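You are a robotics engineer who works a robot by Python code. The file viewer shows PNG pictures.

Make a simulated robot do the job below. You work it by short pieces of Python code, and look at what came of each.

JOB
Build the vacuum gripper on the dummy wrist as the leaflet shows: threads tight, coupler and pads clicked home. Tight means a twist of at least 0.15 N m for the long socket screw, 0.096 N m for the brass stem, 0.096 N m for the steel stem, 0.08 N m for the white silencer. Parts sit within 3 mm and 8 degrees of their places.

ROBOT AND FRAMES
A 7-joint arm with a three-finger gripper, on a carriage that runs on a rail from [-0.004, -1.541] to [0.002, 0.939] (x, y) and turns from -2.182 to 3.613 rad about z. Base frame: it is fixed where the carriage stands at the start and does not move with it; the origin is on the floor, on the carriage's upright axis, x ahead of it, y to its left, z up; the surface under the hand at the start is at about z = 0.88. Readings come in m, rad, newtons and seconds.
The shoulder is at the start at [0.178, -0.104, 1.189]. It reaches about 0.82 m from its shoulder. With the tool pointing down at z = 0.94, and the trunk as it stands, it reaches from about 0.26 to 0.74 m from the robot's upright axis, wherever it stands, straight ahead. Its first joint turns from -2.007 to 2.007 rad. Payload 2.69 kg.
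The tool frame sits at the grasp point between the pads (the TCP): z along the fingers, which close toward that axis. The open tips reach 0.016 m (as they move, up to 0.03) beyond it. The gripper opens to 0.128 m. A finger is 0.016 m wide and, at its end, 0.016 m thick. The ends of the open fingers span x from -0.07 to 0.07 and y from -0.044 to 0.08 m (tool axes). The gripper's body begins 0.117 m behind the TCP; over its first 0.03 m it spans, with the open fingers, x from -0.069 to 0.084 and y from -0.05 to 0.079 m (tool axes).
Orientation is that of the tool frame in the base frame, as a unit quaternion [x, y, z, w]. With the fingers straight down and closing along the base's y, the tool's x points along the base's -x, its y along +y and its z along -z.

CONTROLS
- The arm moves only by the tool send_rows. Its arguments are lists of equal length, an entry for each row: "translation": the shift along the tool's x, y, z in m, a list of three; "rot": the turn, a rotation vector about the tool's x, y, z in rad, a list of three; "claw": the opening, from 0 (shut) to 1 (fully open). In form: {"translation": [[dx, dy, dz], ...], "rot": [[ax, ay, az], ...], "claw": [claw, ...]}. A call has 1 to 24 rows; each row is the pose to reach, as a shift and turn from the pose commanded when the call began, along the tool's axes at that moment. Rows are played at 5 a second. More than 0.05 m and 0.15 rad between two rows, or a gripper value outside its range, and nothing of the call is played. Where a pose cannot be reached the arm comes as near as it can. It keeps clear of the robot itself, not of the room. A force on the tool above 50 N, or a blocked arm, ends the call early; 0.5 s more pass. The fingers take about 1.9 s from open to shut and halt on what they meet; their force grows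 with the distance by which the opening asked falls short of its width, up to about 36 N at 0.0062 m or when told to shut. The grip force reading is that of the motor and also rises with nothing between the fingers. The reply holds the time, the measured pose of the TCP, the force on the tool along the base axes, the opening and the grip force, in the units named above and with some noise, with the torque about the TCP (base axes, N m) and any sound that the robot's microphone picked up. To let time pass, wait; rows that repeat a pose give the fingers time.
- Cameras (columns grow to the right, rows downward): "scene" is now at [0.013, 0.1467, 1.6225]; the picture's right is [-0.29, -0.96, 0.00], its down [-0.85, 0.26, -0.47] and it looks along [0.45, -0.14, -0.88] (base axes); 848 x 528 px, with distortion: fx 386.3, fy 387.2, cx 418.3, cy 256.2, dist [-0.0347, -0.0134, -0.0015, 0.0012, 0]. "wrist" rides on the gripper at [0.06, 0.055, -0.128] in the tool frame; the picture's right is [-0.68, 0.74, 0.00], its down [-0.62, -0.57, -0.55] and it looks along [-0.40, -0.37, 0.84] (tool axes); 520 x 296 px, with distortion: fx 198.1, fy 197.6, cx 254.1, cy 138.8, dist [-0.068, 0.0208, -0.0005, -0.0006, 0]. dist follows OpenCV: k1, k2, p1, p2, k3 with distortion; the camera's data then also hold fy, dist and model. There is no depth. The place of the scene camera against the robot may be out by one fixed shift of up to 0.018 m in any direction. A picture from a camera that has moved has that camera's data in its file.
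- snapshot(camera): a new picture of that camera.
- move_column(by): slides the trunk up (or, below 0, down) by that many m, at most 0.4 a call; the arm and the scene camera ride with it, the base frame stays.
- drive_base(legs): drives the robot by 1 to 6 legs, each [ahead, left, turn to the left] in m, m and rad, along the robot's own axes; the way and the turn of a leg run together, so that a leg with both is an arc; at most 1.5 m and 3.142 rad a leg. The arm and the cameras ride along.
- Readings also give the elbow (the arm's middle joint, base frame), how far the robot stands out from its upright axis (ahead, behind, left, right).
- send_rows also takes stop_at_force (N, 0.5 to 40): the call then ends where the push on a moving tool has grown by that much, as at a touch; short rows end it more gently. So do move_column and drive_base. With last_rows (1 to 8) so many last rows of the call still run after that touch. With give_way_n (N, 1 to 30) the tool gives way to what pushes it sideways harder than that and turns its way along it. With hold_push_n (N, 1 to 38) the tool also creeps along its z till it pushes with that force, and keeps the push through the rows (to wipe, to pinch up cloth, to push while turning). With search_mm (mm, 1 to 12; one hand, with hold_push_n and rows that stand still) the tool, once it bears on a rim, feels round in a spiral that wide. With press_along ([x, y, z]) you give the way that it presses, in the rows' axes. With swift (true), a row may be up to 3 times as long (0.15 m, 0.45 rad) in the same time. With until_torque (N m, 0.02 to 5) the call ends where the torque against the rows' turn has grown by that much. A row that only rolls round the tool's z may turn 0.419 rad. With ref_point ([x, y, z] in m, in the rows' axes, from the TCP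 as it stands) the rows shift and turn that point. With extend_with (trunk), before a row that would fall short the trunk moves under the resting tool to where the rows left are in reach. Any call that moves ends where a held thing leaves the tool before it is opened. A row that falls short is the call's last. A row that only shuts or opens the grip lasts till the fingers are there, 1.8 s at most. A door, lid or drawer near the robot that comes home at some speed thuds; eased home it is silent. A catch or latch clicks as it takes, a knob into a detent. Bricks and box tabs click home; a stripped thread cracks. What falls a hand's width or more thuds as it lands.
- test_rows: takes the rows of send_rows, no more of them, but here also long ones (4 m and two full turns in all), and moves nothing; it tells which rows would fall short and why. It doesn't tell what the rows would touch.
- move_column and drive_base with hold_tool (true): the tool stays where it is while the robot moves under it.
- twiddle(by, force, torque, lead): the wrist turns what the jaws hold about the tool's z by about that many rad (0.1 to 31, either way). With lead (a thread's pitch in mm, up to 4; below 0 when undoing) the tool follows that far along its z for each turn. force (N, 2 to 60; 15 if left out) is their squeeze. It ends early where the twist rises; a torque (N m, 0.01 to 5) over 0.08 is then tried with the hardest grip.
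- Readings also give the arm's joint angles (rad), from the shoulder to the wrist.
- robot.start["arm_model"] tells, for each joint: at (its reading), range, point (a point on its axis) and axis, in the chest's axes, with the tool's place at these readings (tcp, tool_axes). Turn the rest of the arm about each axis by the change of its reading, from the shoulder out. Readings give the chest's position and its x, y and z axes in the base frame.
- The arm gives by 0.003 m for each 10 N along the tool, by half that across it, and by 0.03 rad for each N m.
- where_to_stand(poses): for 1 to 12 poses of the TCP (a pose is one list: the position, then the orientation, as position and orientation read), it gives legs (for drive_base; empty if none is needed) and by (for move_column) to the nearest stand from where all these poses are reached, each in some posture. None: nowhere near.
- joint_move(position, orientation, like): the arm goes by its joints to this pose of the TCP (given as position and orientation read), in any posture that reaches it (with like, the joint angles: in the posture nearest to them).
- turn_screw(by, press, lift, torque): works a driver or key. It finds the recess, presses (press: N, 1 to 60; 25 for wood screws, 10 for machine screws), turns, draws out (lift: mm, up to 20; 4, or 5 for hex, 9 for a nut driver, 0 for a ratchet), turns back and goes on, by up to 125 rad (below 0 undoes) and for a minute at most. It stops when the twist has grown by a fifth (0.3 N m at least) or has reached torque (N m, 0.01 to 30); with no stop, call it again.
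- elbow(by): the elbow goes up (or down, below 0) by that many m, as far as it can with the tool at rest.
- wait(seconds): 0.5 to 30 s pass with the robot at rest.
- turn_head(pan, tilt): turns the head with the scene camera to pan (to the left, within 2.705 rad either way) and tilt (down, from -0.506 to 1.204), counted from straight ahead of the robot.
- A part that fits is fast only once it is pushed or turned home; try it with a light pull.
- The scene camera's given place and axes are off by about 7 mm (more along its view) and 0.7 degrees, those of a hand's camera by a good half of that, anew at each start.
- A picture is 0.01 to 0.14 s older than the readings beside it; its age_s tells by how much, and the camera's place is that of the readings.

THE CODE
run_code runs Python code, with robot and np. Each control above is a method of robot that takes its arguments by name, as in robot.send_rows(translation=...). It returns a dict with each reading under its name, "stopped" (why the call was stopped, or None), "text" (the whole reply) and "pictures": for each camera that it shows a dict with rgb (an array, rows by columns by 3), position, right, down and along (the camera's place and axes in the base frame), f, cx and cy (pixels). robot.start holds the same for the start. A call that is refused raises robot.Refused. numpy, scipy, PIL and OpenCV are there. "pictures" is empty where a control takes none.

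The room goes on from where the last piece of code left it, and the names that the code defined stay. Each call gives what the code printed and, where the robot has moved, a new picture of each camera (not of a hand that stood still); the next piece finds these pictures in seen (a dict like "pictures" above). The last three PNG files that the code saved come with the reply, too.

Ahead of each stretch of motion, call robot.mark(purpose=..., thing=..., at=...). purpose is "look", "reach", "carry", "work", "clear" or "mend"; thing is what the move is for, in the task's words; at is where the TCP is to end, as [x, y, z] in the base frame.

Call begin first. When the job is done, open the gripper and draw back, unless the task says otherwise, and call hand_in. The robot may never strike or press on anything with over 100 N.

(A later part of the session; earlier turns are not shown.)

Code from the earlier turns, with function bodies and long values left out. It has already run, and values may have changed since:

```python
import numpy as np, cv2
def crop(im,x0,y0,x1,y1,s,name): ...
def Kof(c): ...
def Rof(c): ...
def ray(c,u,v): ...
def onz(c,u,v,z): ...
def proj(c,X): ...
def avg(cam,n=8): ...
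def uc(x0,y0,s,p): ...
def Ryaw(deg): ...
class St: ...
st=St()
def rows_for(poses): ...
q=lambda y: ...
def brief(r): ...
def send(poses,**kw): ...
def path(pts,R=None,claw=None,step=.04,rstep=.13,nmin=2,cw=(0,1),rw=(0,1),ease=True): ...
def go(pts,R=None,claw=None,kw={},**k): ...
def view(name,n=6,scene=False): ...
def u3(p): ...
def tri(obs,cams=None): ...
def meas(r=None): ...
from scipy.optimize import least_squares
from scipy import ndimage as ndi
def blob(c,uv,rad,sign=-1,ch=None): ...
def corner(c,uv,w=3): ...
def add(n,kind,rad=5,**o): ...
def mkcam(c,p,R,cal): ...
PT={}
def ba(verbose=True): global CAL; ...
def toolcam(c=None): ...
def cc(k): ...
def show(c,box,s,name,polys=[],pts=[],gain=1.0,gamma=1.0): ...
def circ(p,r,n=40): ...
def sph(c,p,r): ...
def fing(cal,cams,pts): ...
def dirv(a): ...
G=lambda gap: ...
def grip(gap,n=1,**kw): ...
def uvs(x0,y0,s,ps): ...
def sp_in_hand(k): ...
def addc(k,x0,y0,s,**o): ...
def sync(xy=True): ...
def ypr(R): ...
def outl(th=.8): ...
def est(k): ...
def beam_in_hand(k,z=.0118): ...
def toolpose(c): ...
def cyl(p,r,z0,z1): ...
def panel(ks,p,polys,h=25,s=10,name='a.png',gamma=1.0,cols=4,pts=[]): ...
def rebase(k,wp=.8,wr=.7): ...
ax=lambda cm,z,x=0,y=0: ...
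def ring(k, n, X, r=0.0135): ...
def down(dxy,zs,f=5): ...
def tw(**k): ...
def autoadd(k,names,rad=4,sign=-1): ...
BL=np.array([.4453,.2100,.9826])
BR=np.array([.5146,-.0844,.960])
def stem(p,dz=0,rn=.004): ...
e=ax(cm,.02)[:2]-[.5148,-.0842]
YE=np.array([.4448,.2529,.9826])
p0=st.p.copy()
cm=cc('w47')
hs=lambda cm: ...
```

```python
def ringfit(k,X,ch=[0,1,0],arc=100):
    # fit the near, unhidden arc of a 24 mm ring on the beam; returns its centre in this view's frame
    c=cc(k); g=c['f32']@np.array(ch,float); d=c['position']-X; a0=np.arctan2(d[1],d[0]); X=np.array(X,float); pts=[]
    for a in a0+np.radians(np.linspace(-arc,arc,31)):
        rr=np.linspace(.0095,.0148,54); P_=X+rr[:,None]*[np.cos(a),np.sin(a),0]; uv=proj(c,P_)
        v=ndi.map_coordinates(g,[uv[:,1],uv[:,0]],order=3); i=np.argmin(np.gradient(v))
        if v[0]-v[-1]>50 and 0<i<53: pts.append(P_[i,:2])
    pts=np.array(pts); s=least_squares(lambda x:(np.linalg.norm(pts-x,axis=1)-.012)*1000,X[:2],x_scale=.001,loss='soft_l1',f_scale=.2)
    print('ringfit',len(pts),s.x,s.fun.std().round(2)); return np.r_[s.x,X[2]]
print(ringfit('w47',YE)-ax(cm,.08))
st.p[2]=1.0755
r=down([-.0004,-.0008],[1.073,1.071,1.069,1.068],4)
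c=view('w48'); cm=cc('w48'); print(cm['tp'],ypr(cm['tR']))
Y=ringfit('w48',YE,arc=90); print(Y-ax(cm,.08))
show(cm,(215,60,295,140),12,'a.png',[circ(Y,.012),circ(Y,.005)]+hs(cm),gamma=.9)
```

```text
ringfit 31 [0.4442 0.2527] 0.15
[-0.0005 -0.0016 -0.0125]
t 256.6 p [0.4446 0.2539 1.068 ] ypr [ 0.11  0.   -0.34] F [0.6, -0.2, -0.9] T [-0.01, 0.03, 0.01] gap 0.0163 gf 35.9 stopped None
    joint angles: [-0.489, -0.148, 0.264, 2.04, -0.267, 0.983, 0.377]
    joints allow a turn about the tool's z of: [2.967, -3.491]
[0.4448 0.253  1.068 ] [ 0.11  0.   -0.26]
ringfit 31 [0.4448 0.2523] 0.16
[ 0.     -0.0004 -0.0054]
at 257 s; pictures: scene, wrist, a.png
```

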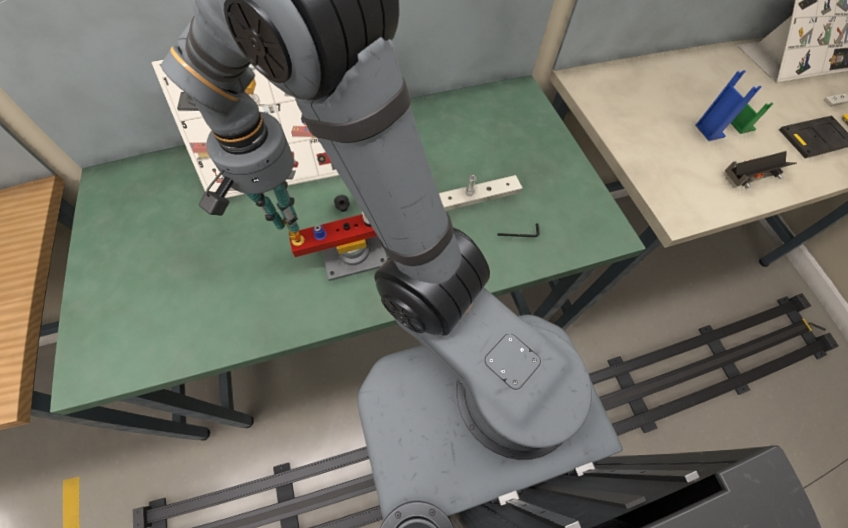

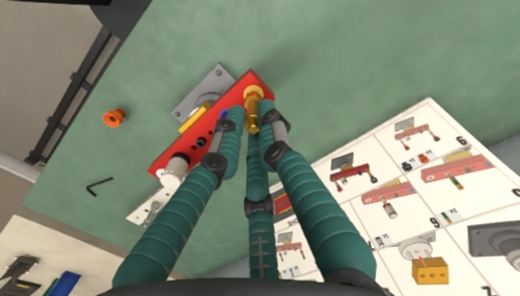

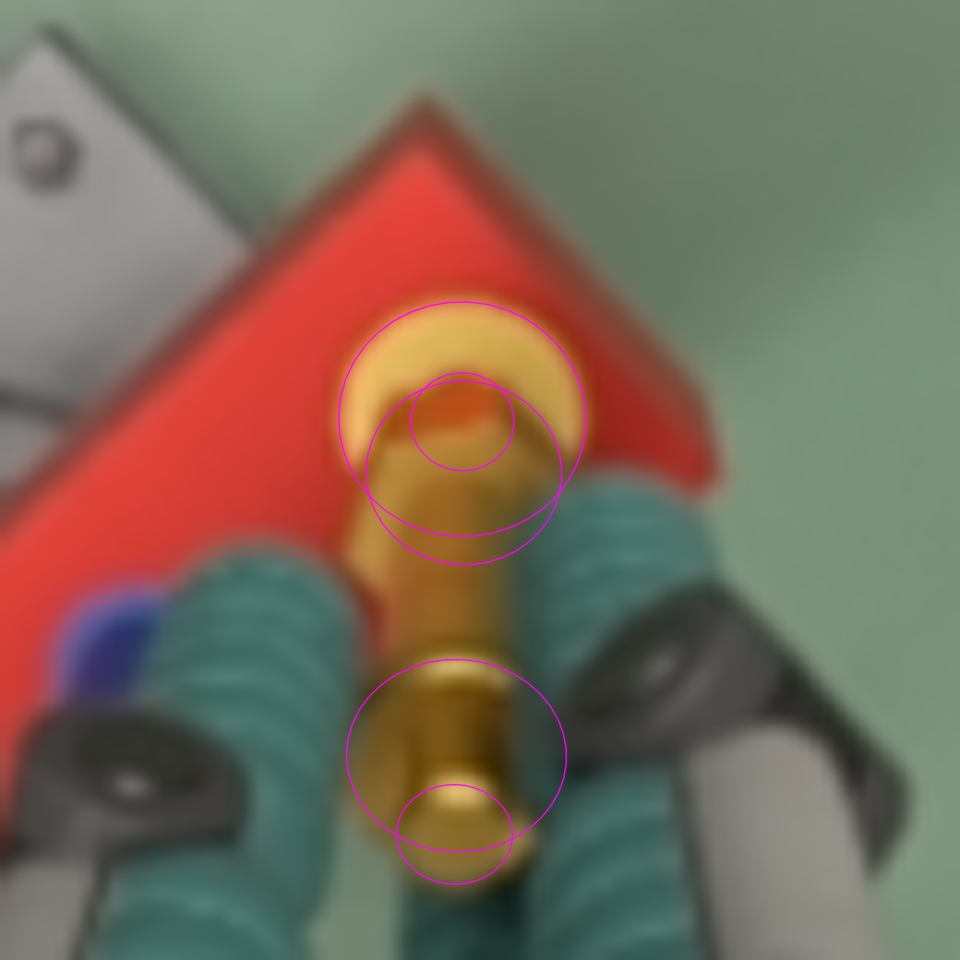

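```python
r=down([0,0],[1.066,1.0645,1.063,1.0615,1.060,1.0585,1.057,1.0555,1.054,1.0525],4)
c=view('w49'); cm=cc('w49'); print(cm['tp'],ypr(cm['tR']))
Y=ringfit('w49',YE,arc=60); print(Y-ax(cm,.08))
show(cm,(215,60,295,140),12,'a.png',[circ(Y,.012),circ(Y,.005)]+hs(cm),gamma=.9)
```

```text
t 258.6 p [0.4442 0.254  1.057 ] ypr [ 0.11  0.   -0.34] F [-0.8, 0.5, -0.8] T [0.05, 0.04, 0.02] gap 0.0163 gf 35.8 stopped stopped in row 8: the force on the tool changed by as much as was asked; the commanded pose now lies on the row's line, as far along as the tool got
    joint angles: [-0.489, -0.147, 0.283, 2.061, -0.253, 0.934, 0.389]
    joints allow a turn about the tool's z of: [2.793, -3.491]
    stopped in row 8: the force on the tool changed by as much as was asked; the commanded pose now lies on the row's line, as far along as the tool got
[0.444  0.2533 1.0575] [ 0.06  0.06 -0.27]
ringfit 31 [0.4442 0.2527] 0.11
[ 0.0003 -0.0002  0.0051]
at 259 s; pictures: scene, wrist, a.png
```

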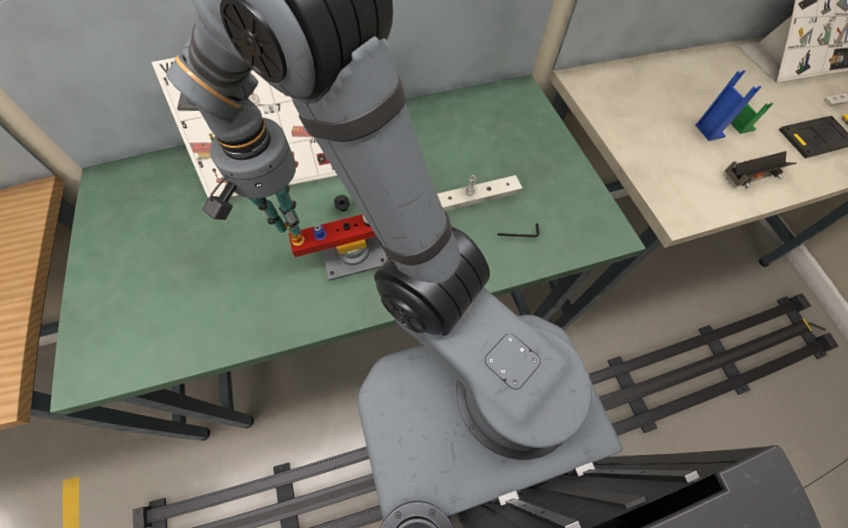

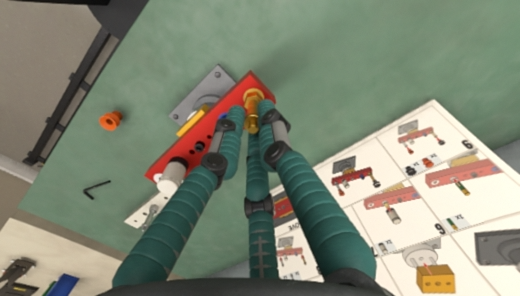

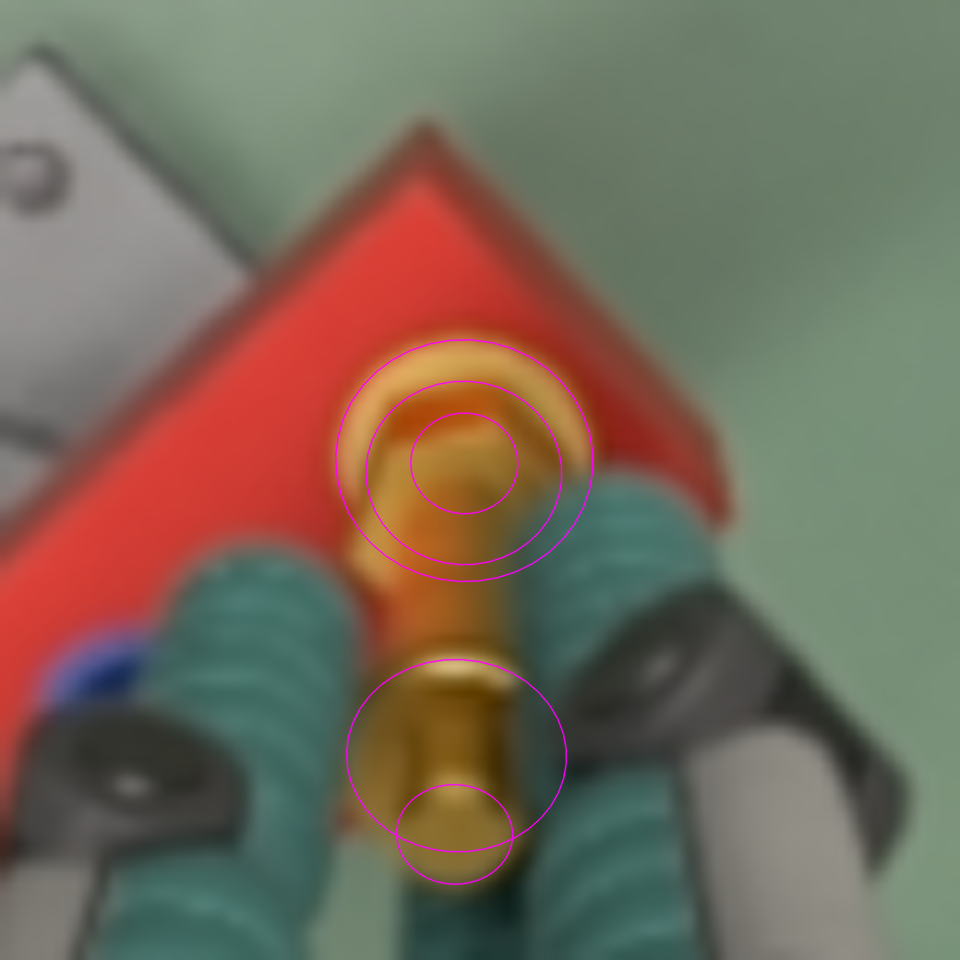

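```python
robot.mark(purpose='work',thing='brass stem',at=[.4445,.253,1.053])
r=tw(by=31,force=15,torque=.15,lead=1.1)
c=view('w50',scene=True); cm=cc('w50'); print(cm['tp'],ypr(cm['tR']))
Y=ringfit('w50',YE,arc=50); print(Y-ax(cm,.07))
show(cm,(215,60,295,140),12,'a.png',[circ(Y,.012)]+stem(Y,.9826-.8975),gamma=.9)
```

```text
t 319.6 p [0.4446 0.254  1.0534] ypr [66.58  0.51 -0.35] F [-0.6, -0.3, 0.4] T [0.0, 0.0, 0.03] gap 0.0254 gf 0.1 stopped the twist at the wrist rose to the torque asked for
    mean force: [-0.07, 0.47, -0.16]
    joint angles: [-0.312, -0.414, 0.311, 2.033, -0.26, 0.932, -0.672]
    fingers rolled: 24.923
    strokes: 11
    stopped: the twist at the wrist rose to the torque asked for
[0.445  0.2533 1.0534] [66.56  0.43 -0.35]
ringfit 31 [0.4452 0.2531] 0.14
[ 0.0001  0.0005 -0.0008]
at 320 s; pictures: scene, wrist, a.png
```

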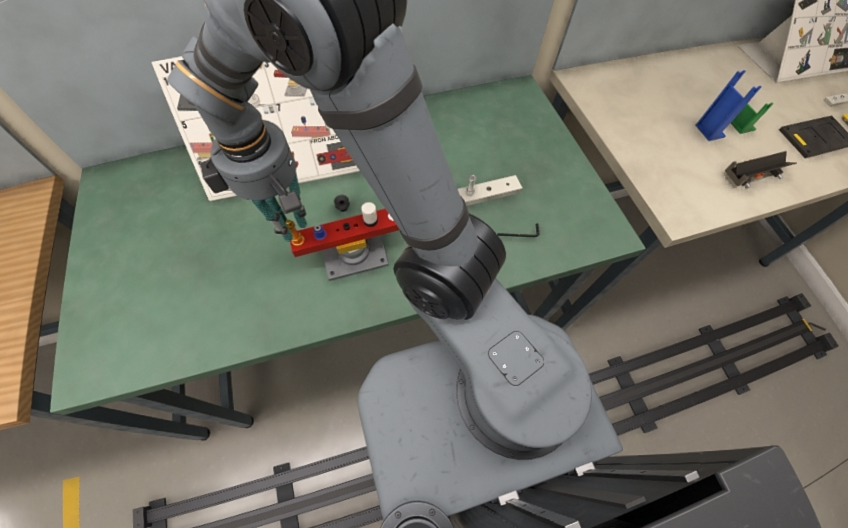

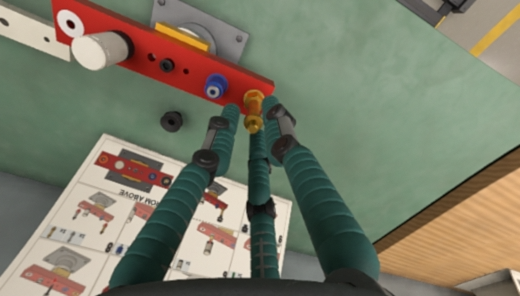

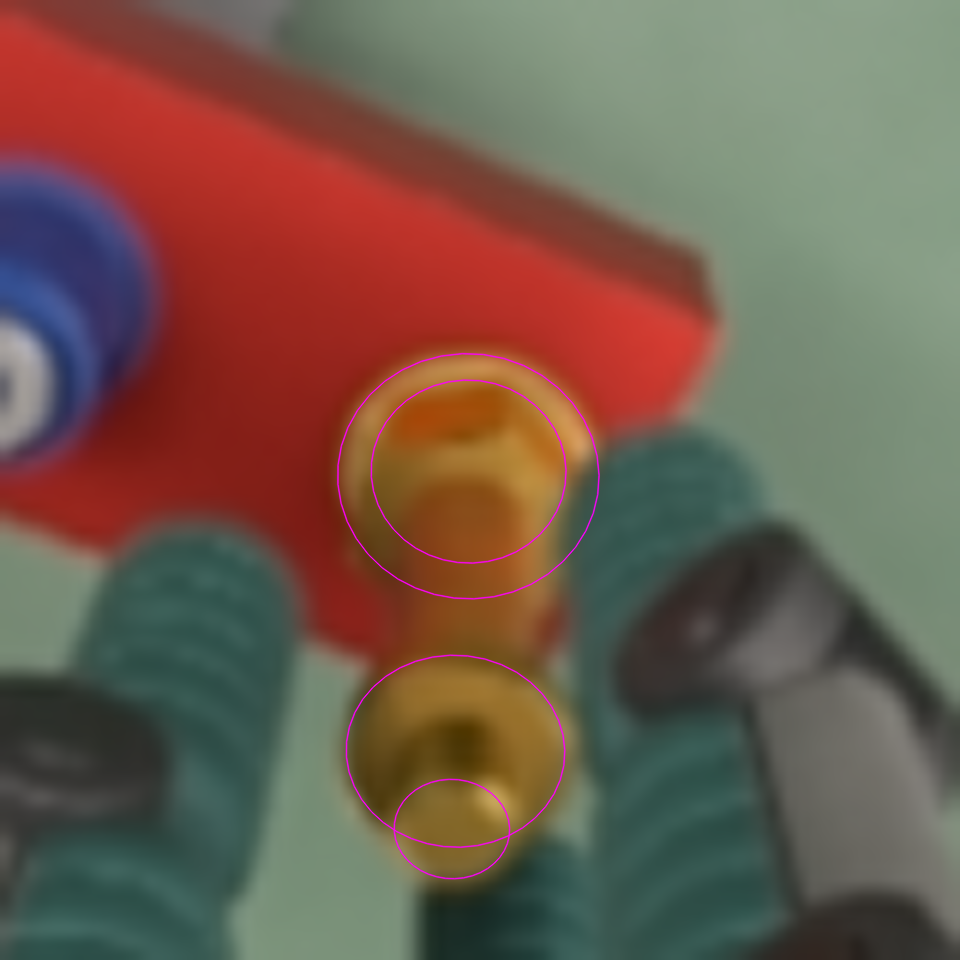

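```python
SS=np.array([.5143,-.1318,.960])
rebase('w50',1,1)
robot.mark(purpose='reach',thing='steel stem',at=[.5143,-.1318,.967])
go([[.445,.2535,1.078],[.46,.235,1.098],[.50,.11,1.09],[.513,-.07,1.035],[SS[0],SS[1],1.003]],20,claw=G(.029),rw=(.1,.9))
c=view('w51'); cm=cc('w51'); print(cm['tp'],ypr(cm['tR']))
show(cm,(205,50,305,150),10,'a.png',stem(SS,0,.003),gamma=1.2)
```

```text
rebased [0.4448 0.2537 1.0534] [66.57  0.47 -0.35]
t 323.1 p [ 0.513  -0.1317  1.0019] ypr [19.92 -0.11 -0.02] F [-0.1, 0.2, -0.6] T [-0.01, -0.02, -0.03] gap 0.0281 gf 0.0 stopped None
    joint angles: [0.321, -0.054, 0.435, 2.105, -0.176, 0.696, -0.798]
    joints allow a turn about the tool's z of: [4.189, -2.269]
[ 0.5133 -0.1321  1.0024] [19.9  -0.15  0.07]
at 323 s; pictures: scene, wrist, a.png
```

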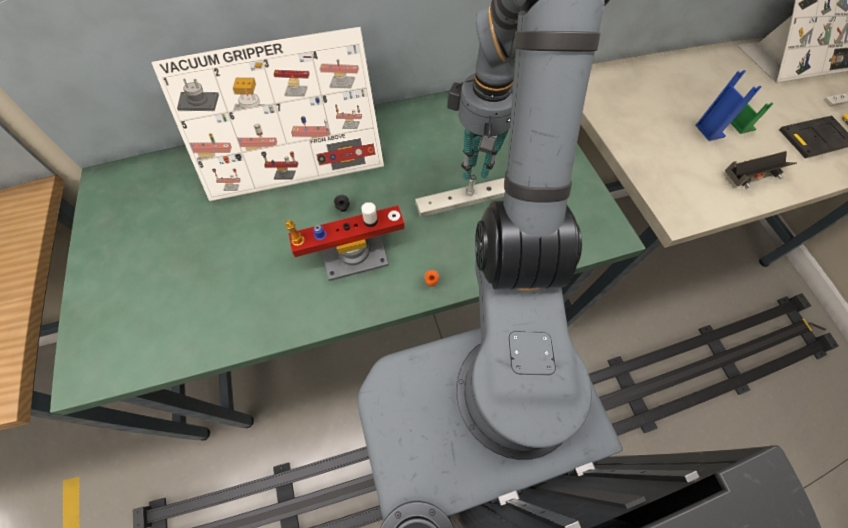

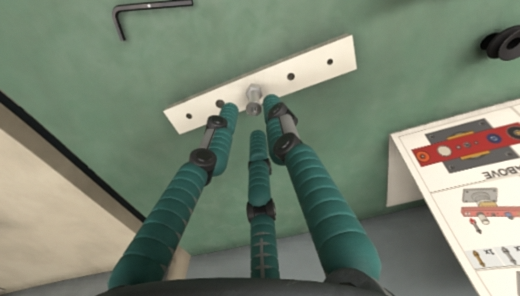

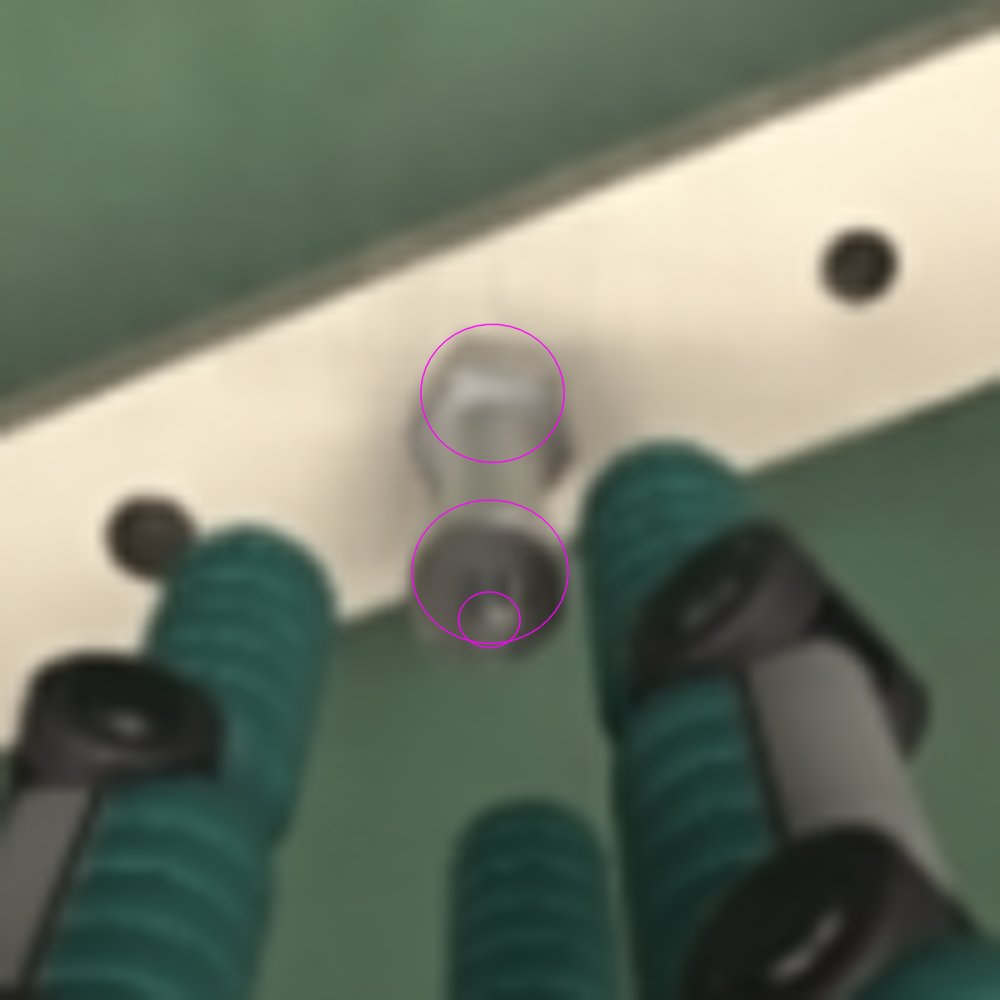

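```python
rebase('w51',.7,.7)
go([.5147,-.1321,.9685],20,step=.014)
c=view('w52'); cm=cc('w52'); print(cm['tp'],ypr(cm['tR']))
e=ax(cm,.02)[:2]-[.5146,-.1321]; print(e)
show(cm,(205,60,305,160),8,'b.png',stem(ax(cm,.02),0,.003),gamma=.9)
if np.linalg.norm(e)<.0011:
    grip(0.0); c=view('w53'); cm=cc('w53'); print(cm['tp'],ypr(cm['tR']))
    show(cm,(205,60,305,160),8,'a.png',stem(ax(cm,.02),0,.003),gamma=.9)
```

```text
rebased [ 0.5135 -0.1319  1.0024] [19.94 -0.09  0.02]
t 324.2 p [ 0.514  -0.1316  0.9683] ypr [19.92 -0.09 -0.13] F [-0.6, -0.4, -0.8] T [-0.03, 0.0, -0.02] gap 0.0281 gf 0.1 stopped None
    joint angles: [0.314, -0.047, 0.531, 2.128, -0.141, 0.557, -0.757]
    joints allow a turn about the tool's z of: [4.014, -2.443]
[ 0.5137 -0.1323  0.9679] [19.92 -0.11 -0.11]
[-0.0009 -0.0002]
t 325.1 p [ 0.5138 -0.1316  0.968 ] ypr [19.92 -0.21 -0.15] F [0.2, 0.7, -0.1] T [0.01, 0.02, -0.02] gap 0.0164 gf 35.5 stopped None
    mean force: [0.37, -0.17, 0.18]
    joint angles: [0.314, -0.047, 0.531, 2.129, -0.14, 0.555, -0.757]
    joints allow a turn about the tool's z of: [4.014, -2.443]
[ 0.5135 -0.1323  0.9676] [19.91 -0.17 -0.12]
at 325 s; pictures: scene, wrist, b.png, a.png
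```

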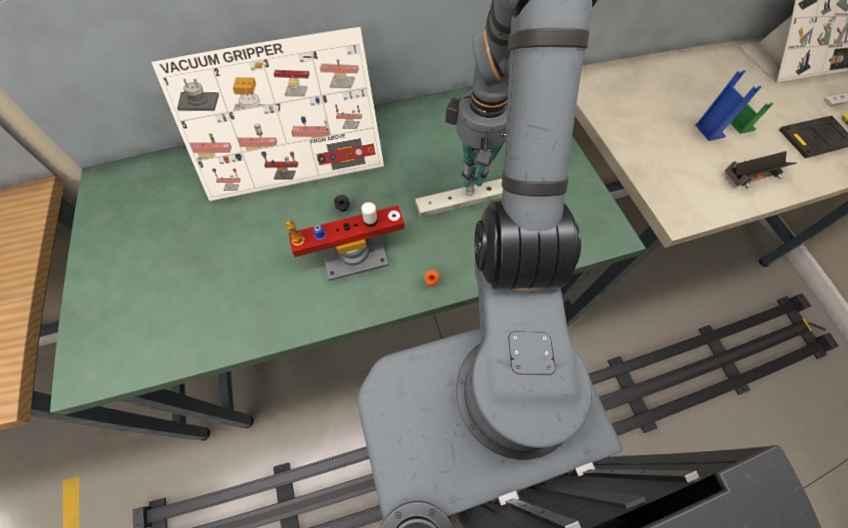

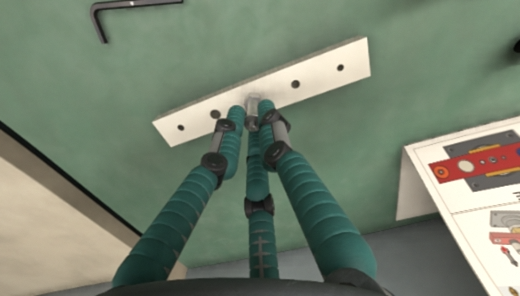

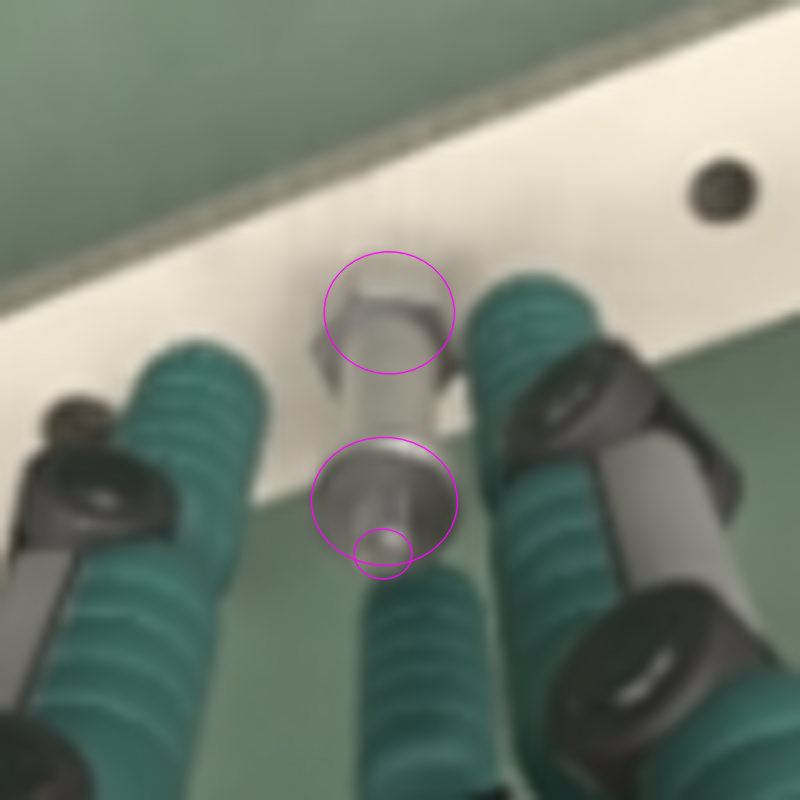

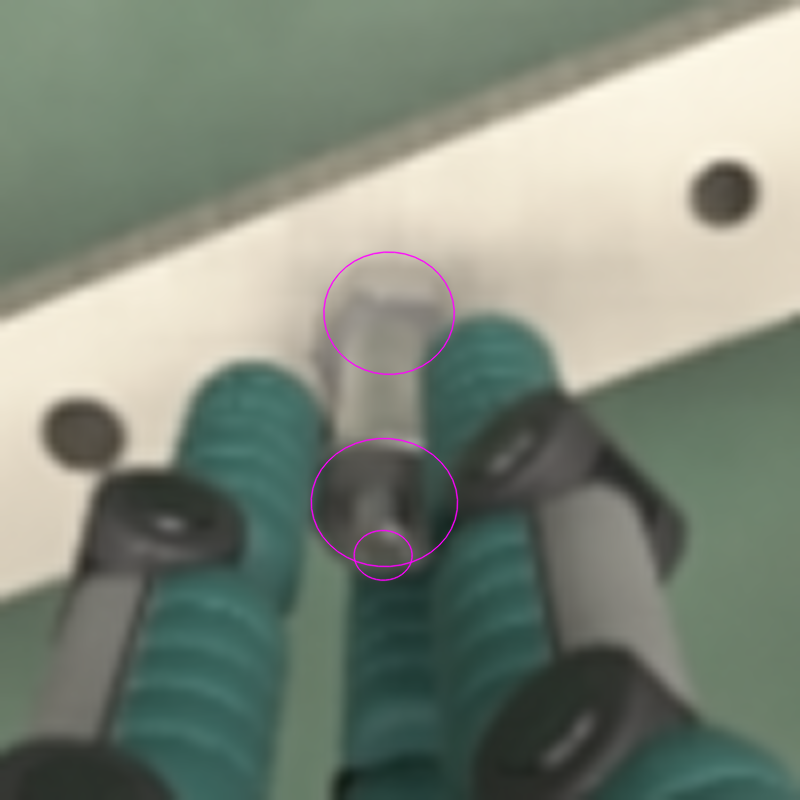

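```python
WH=np.array([.4468,.0627,.9826])
robot.mark(purpose='carry',thing='steel stem',at=[.4468,.0627,1.058])
p0=st.p.copy()
r=go([p0+[0,0,.012],p0+[0,0,.028],[.507,-.11,1.04],[.475,-.01,1.088],[.452,.052,1.087],[WH[0],WH[1],1.074]],20,step=.03)
c=view('w54'); cm=cc('w54'); print(cm['tp'],ypr(cm['tR']))
Y=ringfit('w54',WH,[0,.5,.5],arc=90); print(Y-ax(cm,.08))
show(cm,(215,60,295,140),12,'a.png',[circ(Y,.012),circ(Y,.004)]+hs(cm),gamma=1.1)
show(cm,(215,60,295,140),12,'b.png',gamma=1.1)
```

```text
t 328.2 p [0.4466 0.062  1.0744] ypr [19.92 -0.21 -0.15] F [-0.2, 0.4, 0.0] T [0.05, 0.01, 0.0] gap 0.016 gf 35.8 stopped None
    joint angles: [-0.066, -0.159, 0.033, 2.323, -0.243, 0.909, -0.361]
    joints allow a turn about the tool's z of: [3.84, -2.793]
[0.4466 0.0617 1.0746] [19.9  -0.16 -0.11]
ringfit 31 [0.4472 0.0622] 0.13
[ 0.0003  0.0006 -0.012 ]
at 328 s; pictures: scene, wrist, a.png, b.png
```

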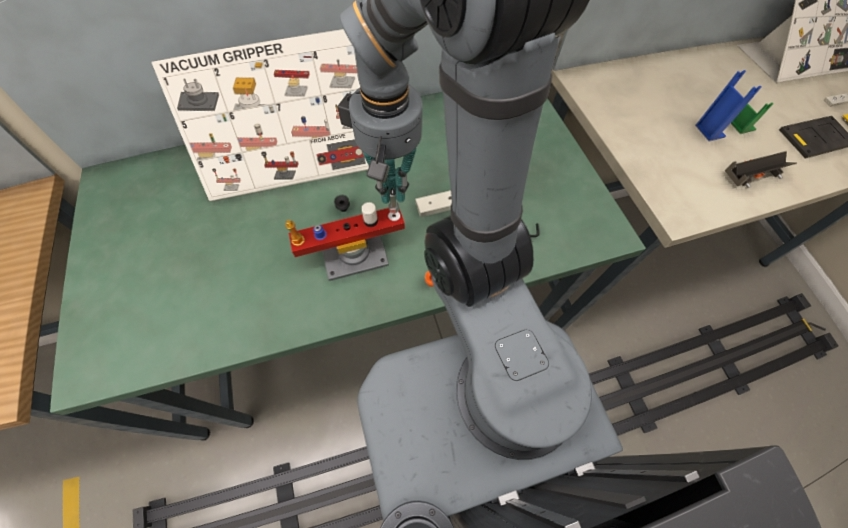

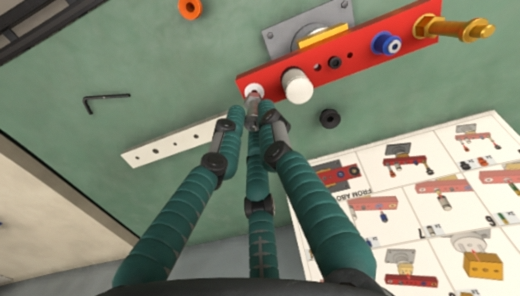

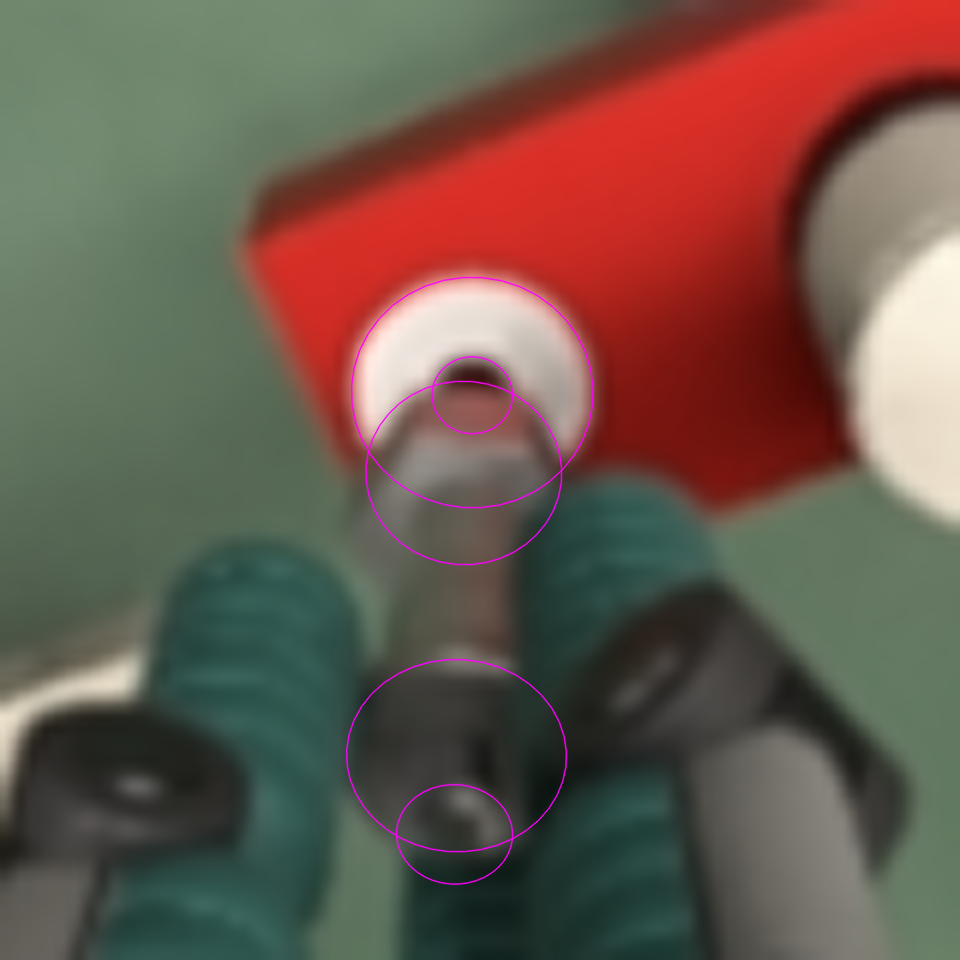

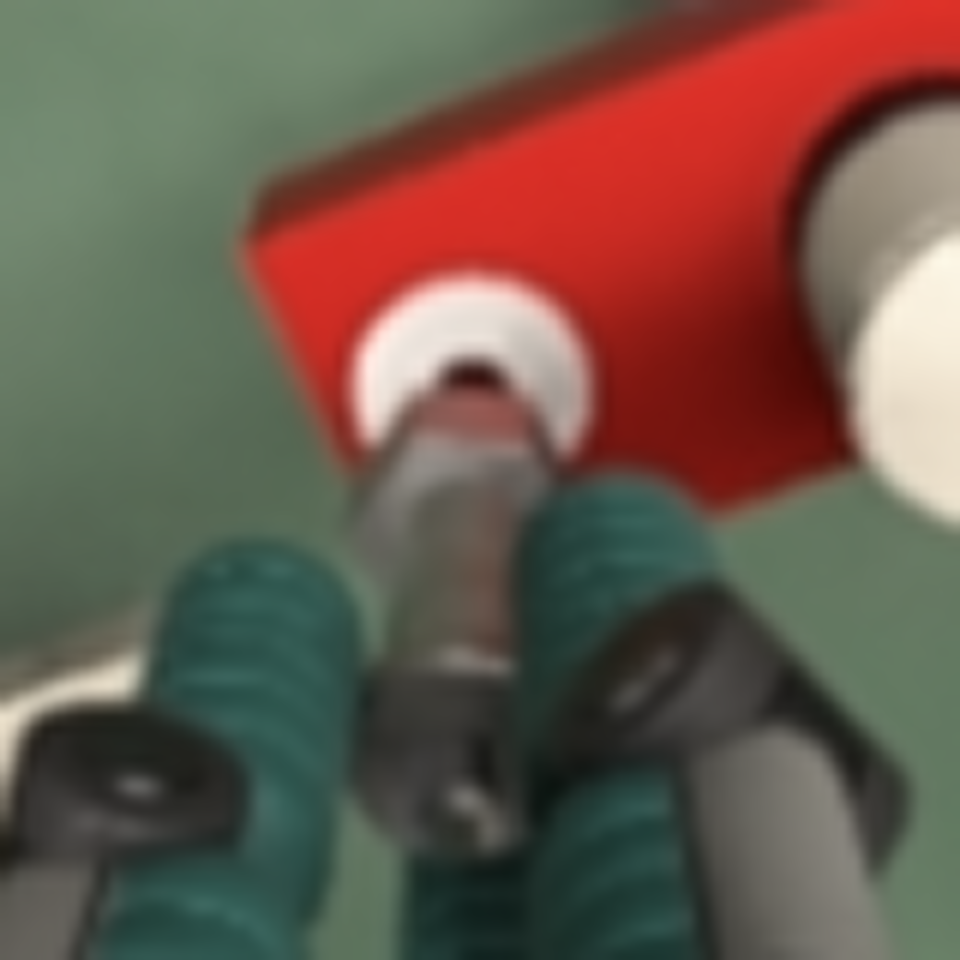

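```python
st.p[2]=1.0744
r=down([.0001,.0005],[1.071,1.068,1.066,1.0645,1.063,1.0615,1.060,1.0585,1.057,1.0555,1.054],4)
c=view('w55'); cm=cc('w55'); print(cm['tp'],ypr(cm['tR']))
Y=ringfit('w55',WH,[0,.5,.5],arc=60); print(Y-ax(cm,.08))
show(cm,(215,60,295,140),12,'a.png',[circ(Y,.012),circ(Y,.004)]+hs(cm),gamma=1.)
```

```text
t 330.6 p [0.446  0.0625 1.0585] ypr [19.92 -0.09 -0.13] F [0.5, 0.7, 0.7] T [0.04, 0.02, 0.01] gap 0.016 gf 35.6 stopped stopped in row 10: the force on the tool changed by as much as was asked; the commanded pose now lies on the row's line, as far along as the tool got
    joint angles: [-0.072, -0.155, 0.075, 2.358, -0.216, 0.822, -0.337]
    joints allow a turn about the tool's z of: [3.665, -2.793]
    stopped in row 10: the force on the tool changed by as much as was asked; the commanded pose now lies on the row's line, as far along as the tool got
[0.4461 0.0626 1.0587] [19.92 -0.13 -0.11]
ringfit 31 [0.4467 0.0623] 0.12
[ 0.0003 -0.0003  0.0039]
at 331 s; pictures: scene, wrist, a.png
```

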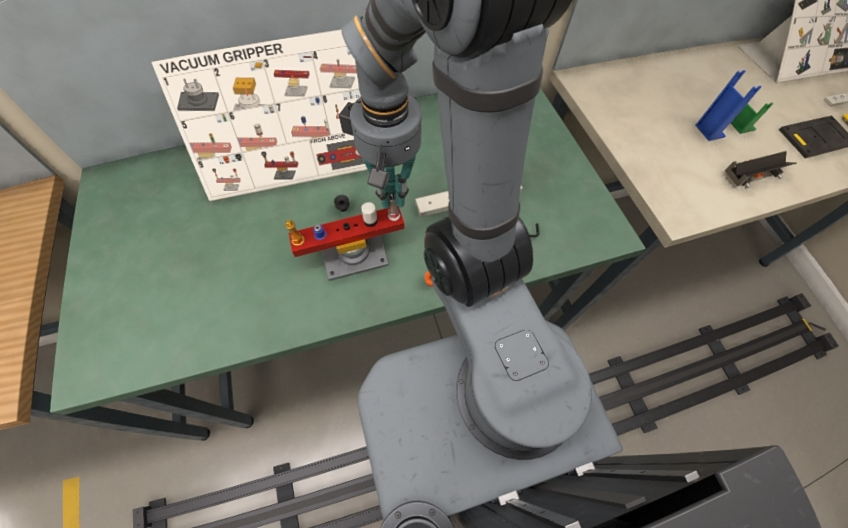

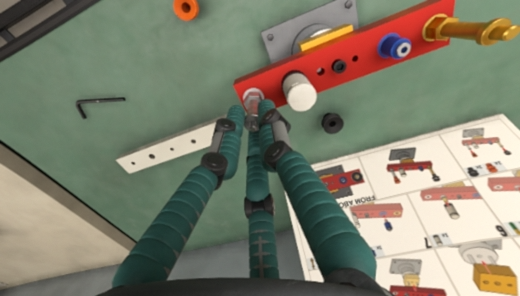

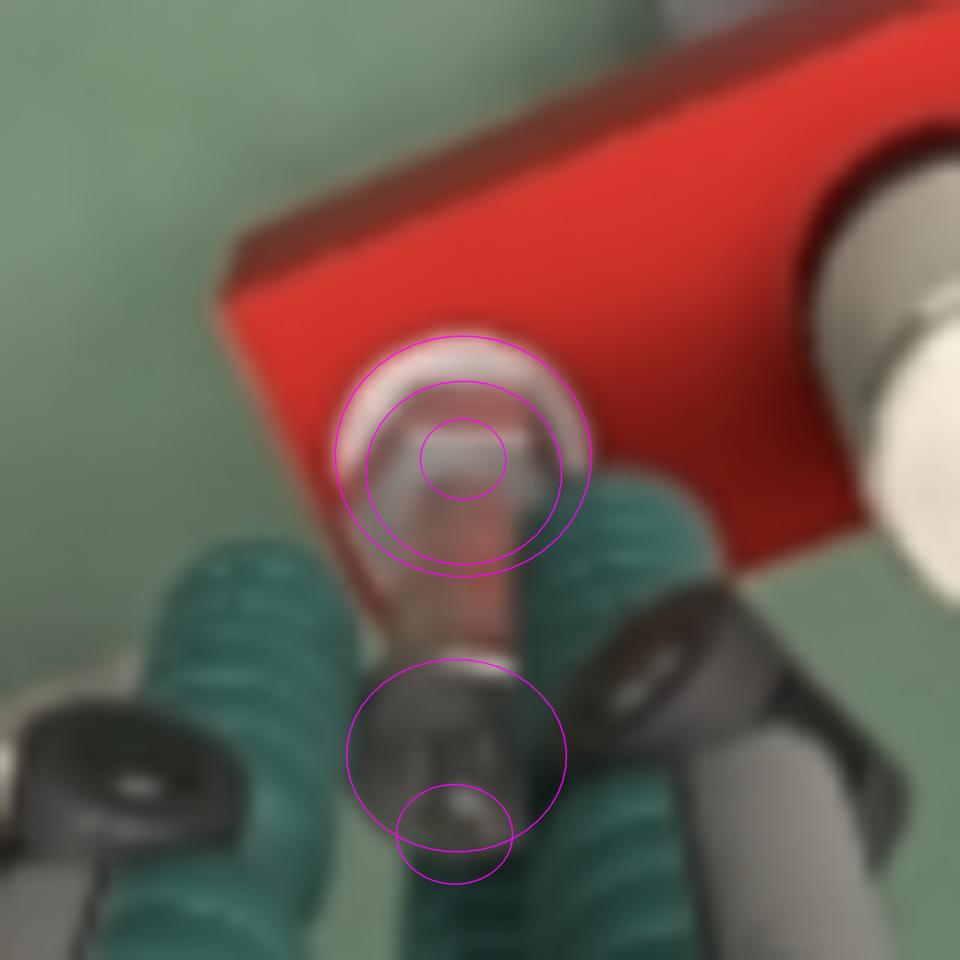

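```python
robot.mark(purpose='work',thing='steel stem',at=[.4465,.0625,1.054])
r=tw(by=31,force=15,torque=.15,lead=1.1)
c=view('w56',scene=True); cm=cc('w56'); print(cm['tp'],ypr(cm['tR']))
try: Y=ringfit('w56',WH,[0,.5,.5],arc=50)
except Exception as e: Y=WH
print(Y-ax(cm,.07))
show(cm,(215,60,295,140),12,'a.png',[circ(Y,.012)]+stem(Y,.9826-.8975,.003),gamma=.9)
OP={'black':dict(w3=(963,442),w5=(1336,103),w14=(1042,24),w16=(989,68),w20=(899,386),w28=(1037,149),w17=(1291,13)),'orange':dict(w2=(478,138),w16=(638,479),w20=(413,251),w28=(556,386),w4=(731,623))}
for n,o in OP.items():
    p,e=tri({k:u3(v) for k,v in o.items()},{k:cc(k) for k in o}); print(n,p,e); PT[n]=p
p=PT['black']; panel(['w3','w5','w6','w7','w12','w13'],np.r_[p[:2],.895],[circ([p[0],p[1],z],r) for z,r in [(.878,.009),(.893,.015),(.908,.017)]],h=26,s=10,gamma=.55,cols=3,name='b.png')
p=PT['orange']; panel(['w2','w4','w6','w12','w26','w33'],np.r_[p[:2],.895],[circ([p[0],p[1],z],r) for z,r in [(.878,.009),(.893,.013),(.908,.014)]],h=26,s=10,gamma=.9,cols=3,name='c.png')
```

```text
t 385.1 p [0.4459 0.0635 1.0552] ypr [-101.45    0.41    0.04] F [-0.4, -0.5, 0.2] T [-0.01, 0.01, -0.03] gap 0.0253 gf 0.1 stopped the twist at the wrist rose to the torque asked for
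    mean force: [0.2, 0.22, -0.24]
    joint angles: [-0.494, 0.546, 0.122, 2.313, -0.204, 0.819, 1.497]
    fingers rolled: 24.679
    strokes: 10
    stopped: the twist at the wrist rose to the torque asked for
[0.4463 0.0637 1.0551] [-101.49    0.42    0.06]
ringfit 15 [0.4459 0.0635] 0.09
[-0.0006 -0.0006 -0.0025]
black [0.568  0.1568 0.9032] {'w3': [0.1, -0.2], 'w5': [-0.4, 0.2], 'w14': [-0.6, 0.5], 'w16': [-0.3, 0.3], 'w20': [0.3, 0.2], 'w28': [0.2, 0.2], 'w17': [0.1, 0.6]}
orange [0.3317 0.0177 0.902 ] {'w2': [-0.4, -0.2], 'w16': [-0.2, 0.2], 'w20': [0.3, -0.1], 'w28': [0.7, 0.2], 'w4': [-0.2, 0.0]}
at 385 s; pictures: scene, wrist, a.png, b.png, c.png
```

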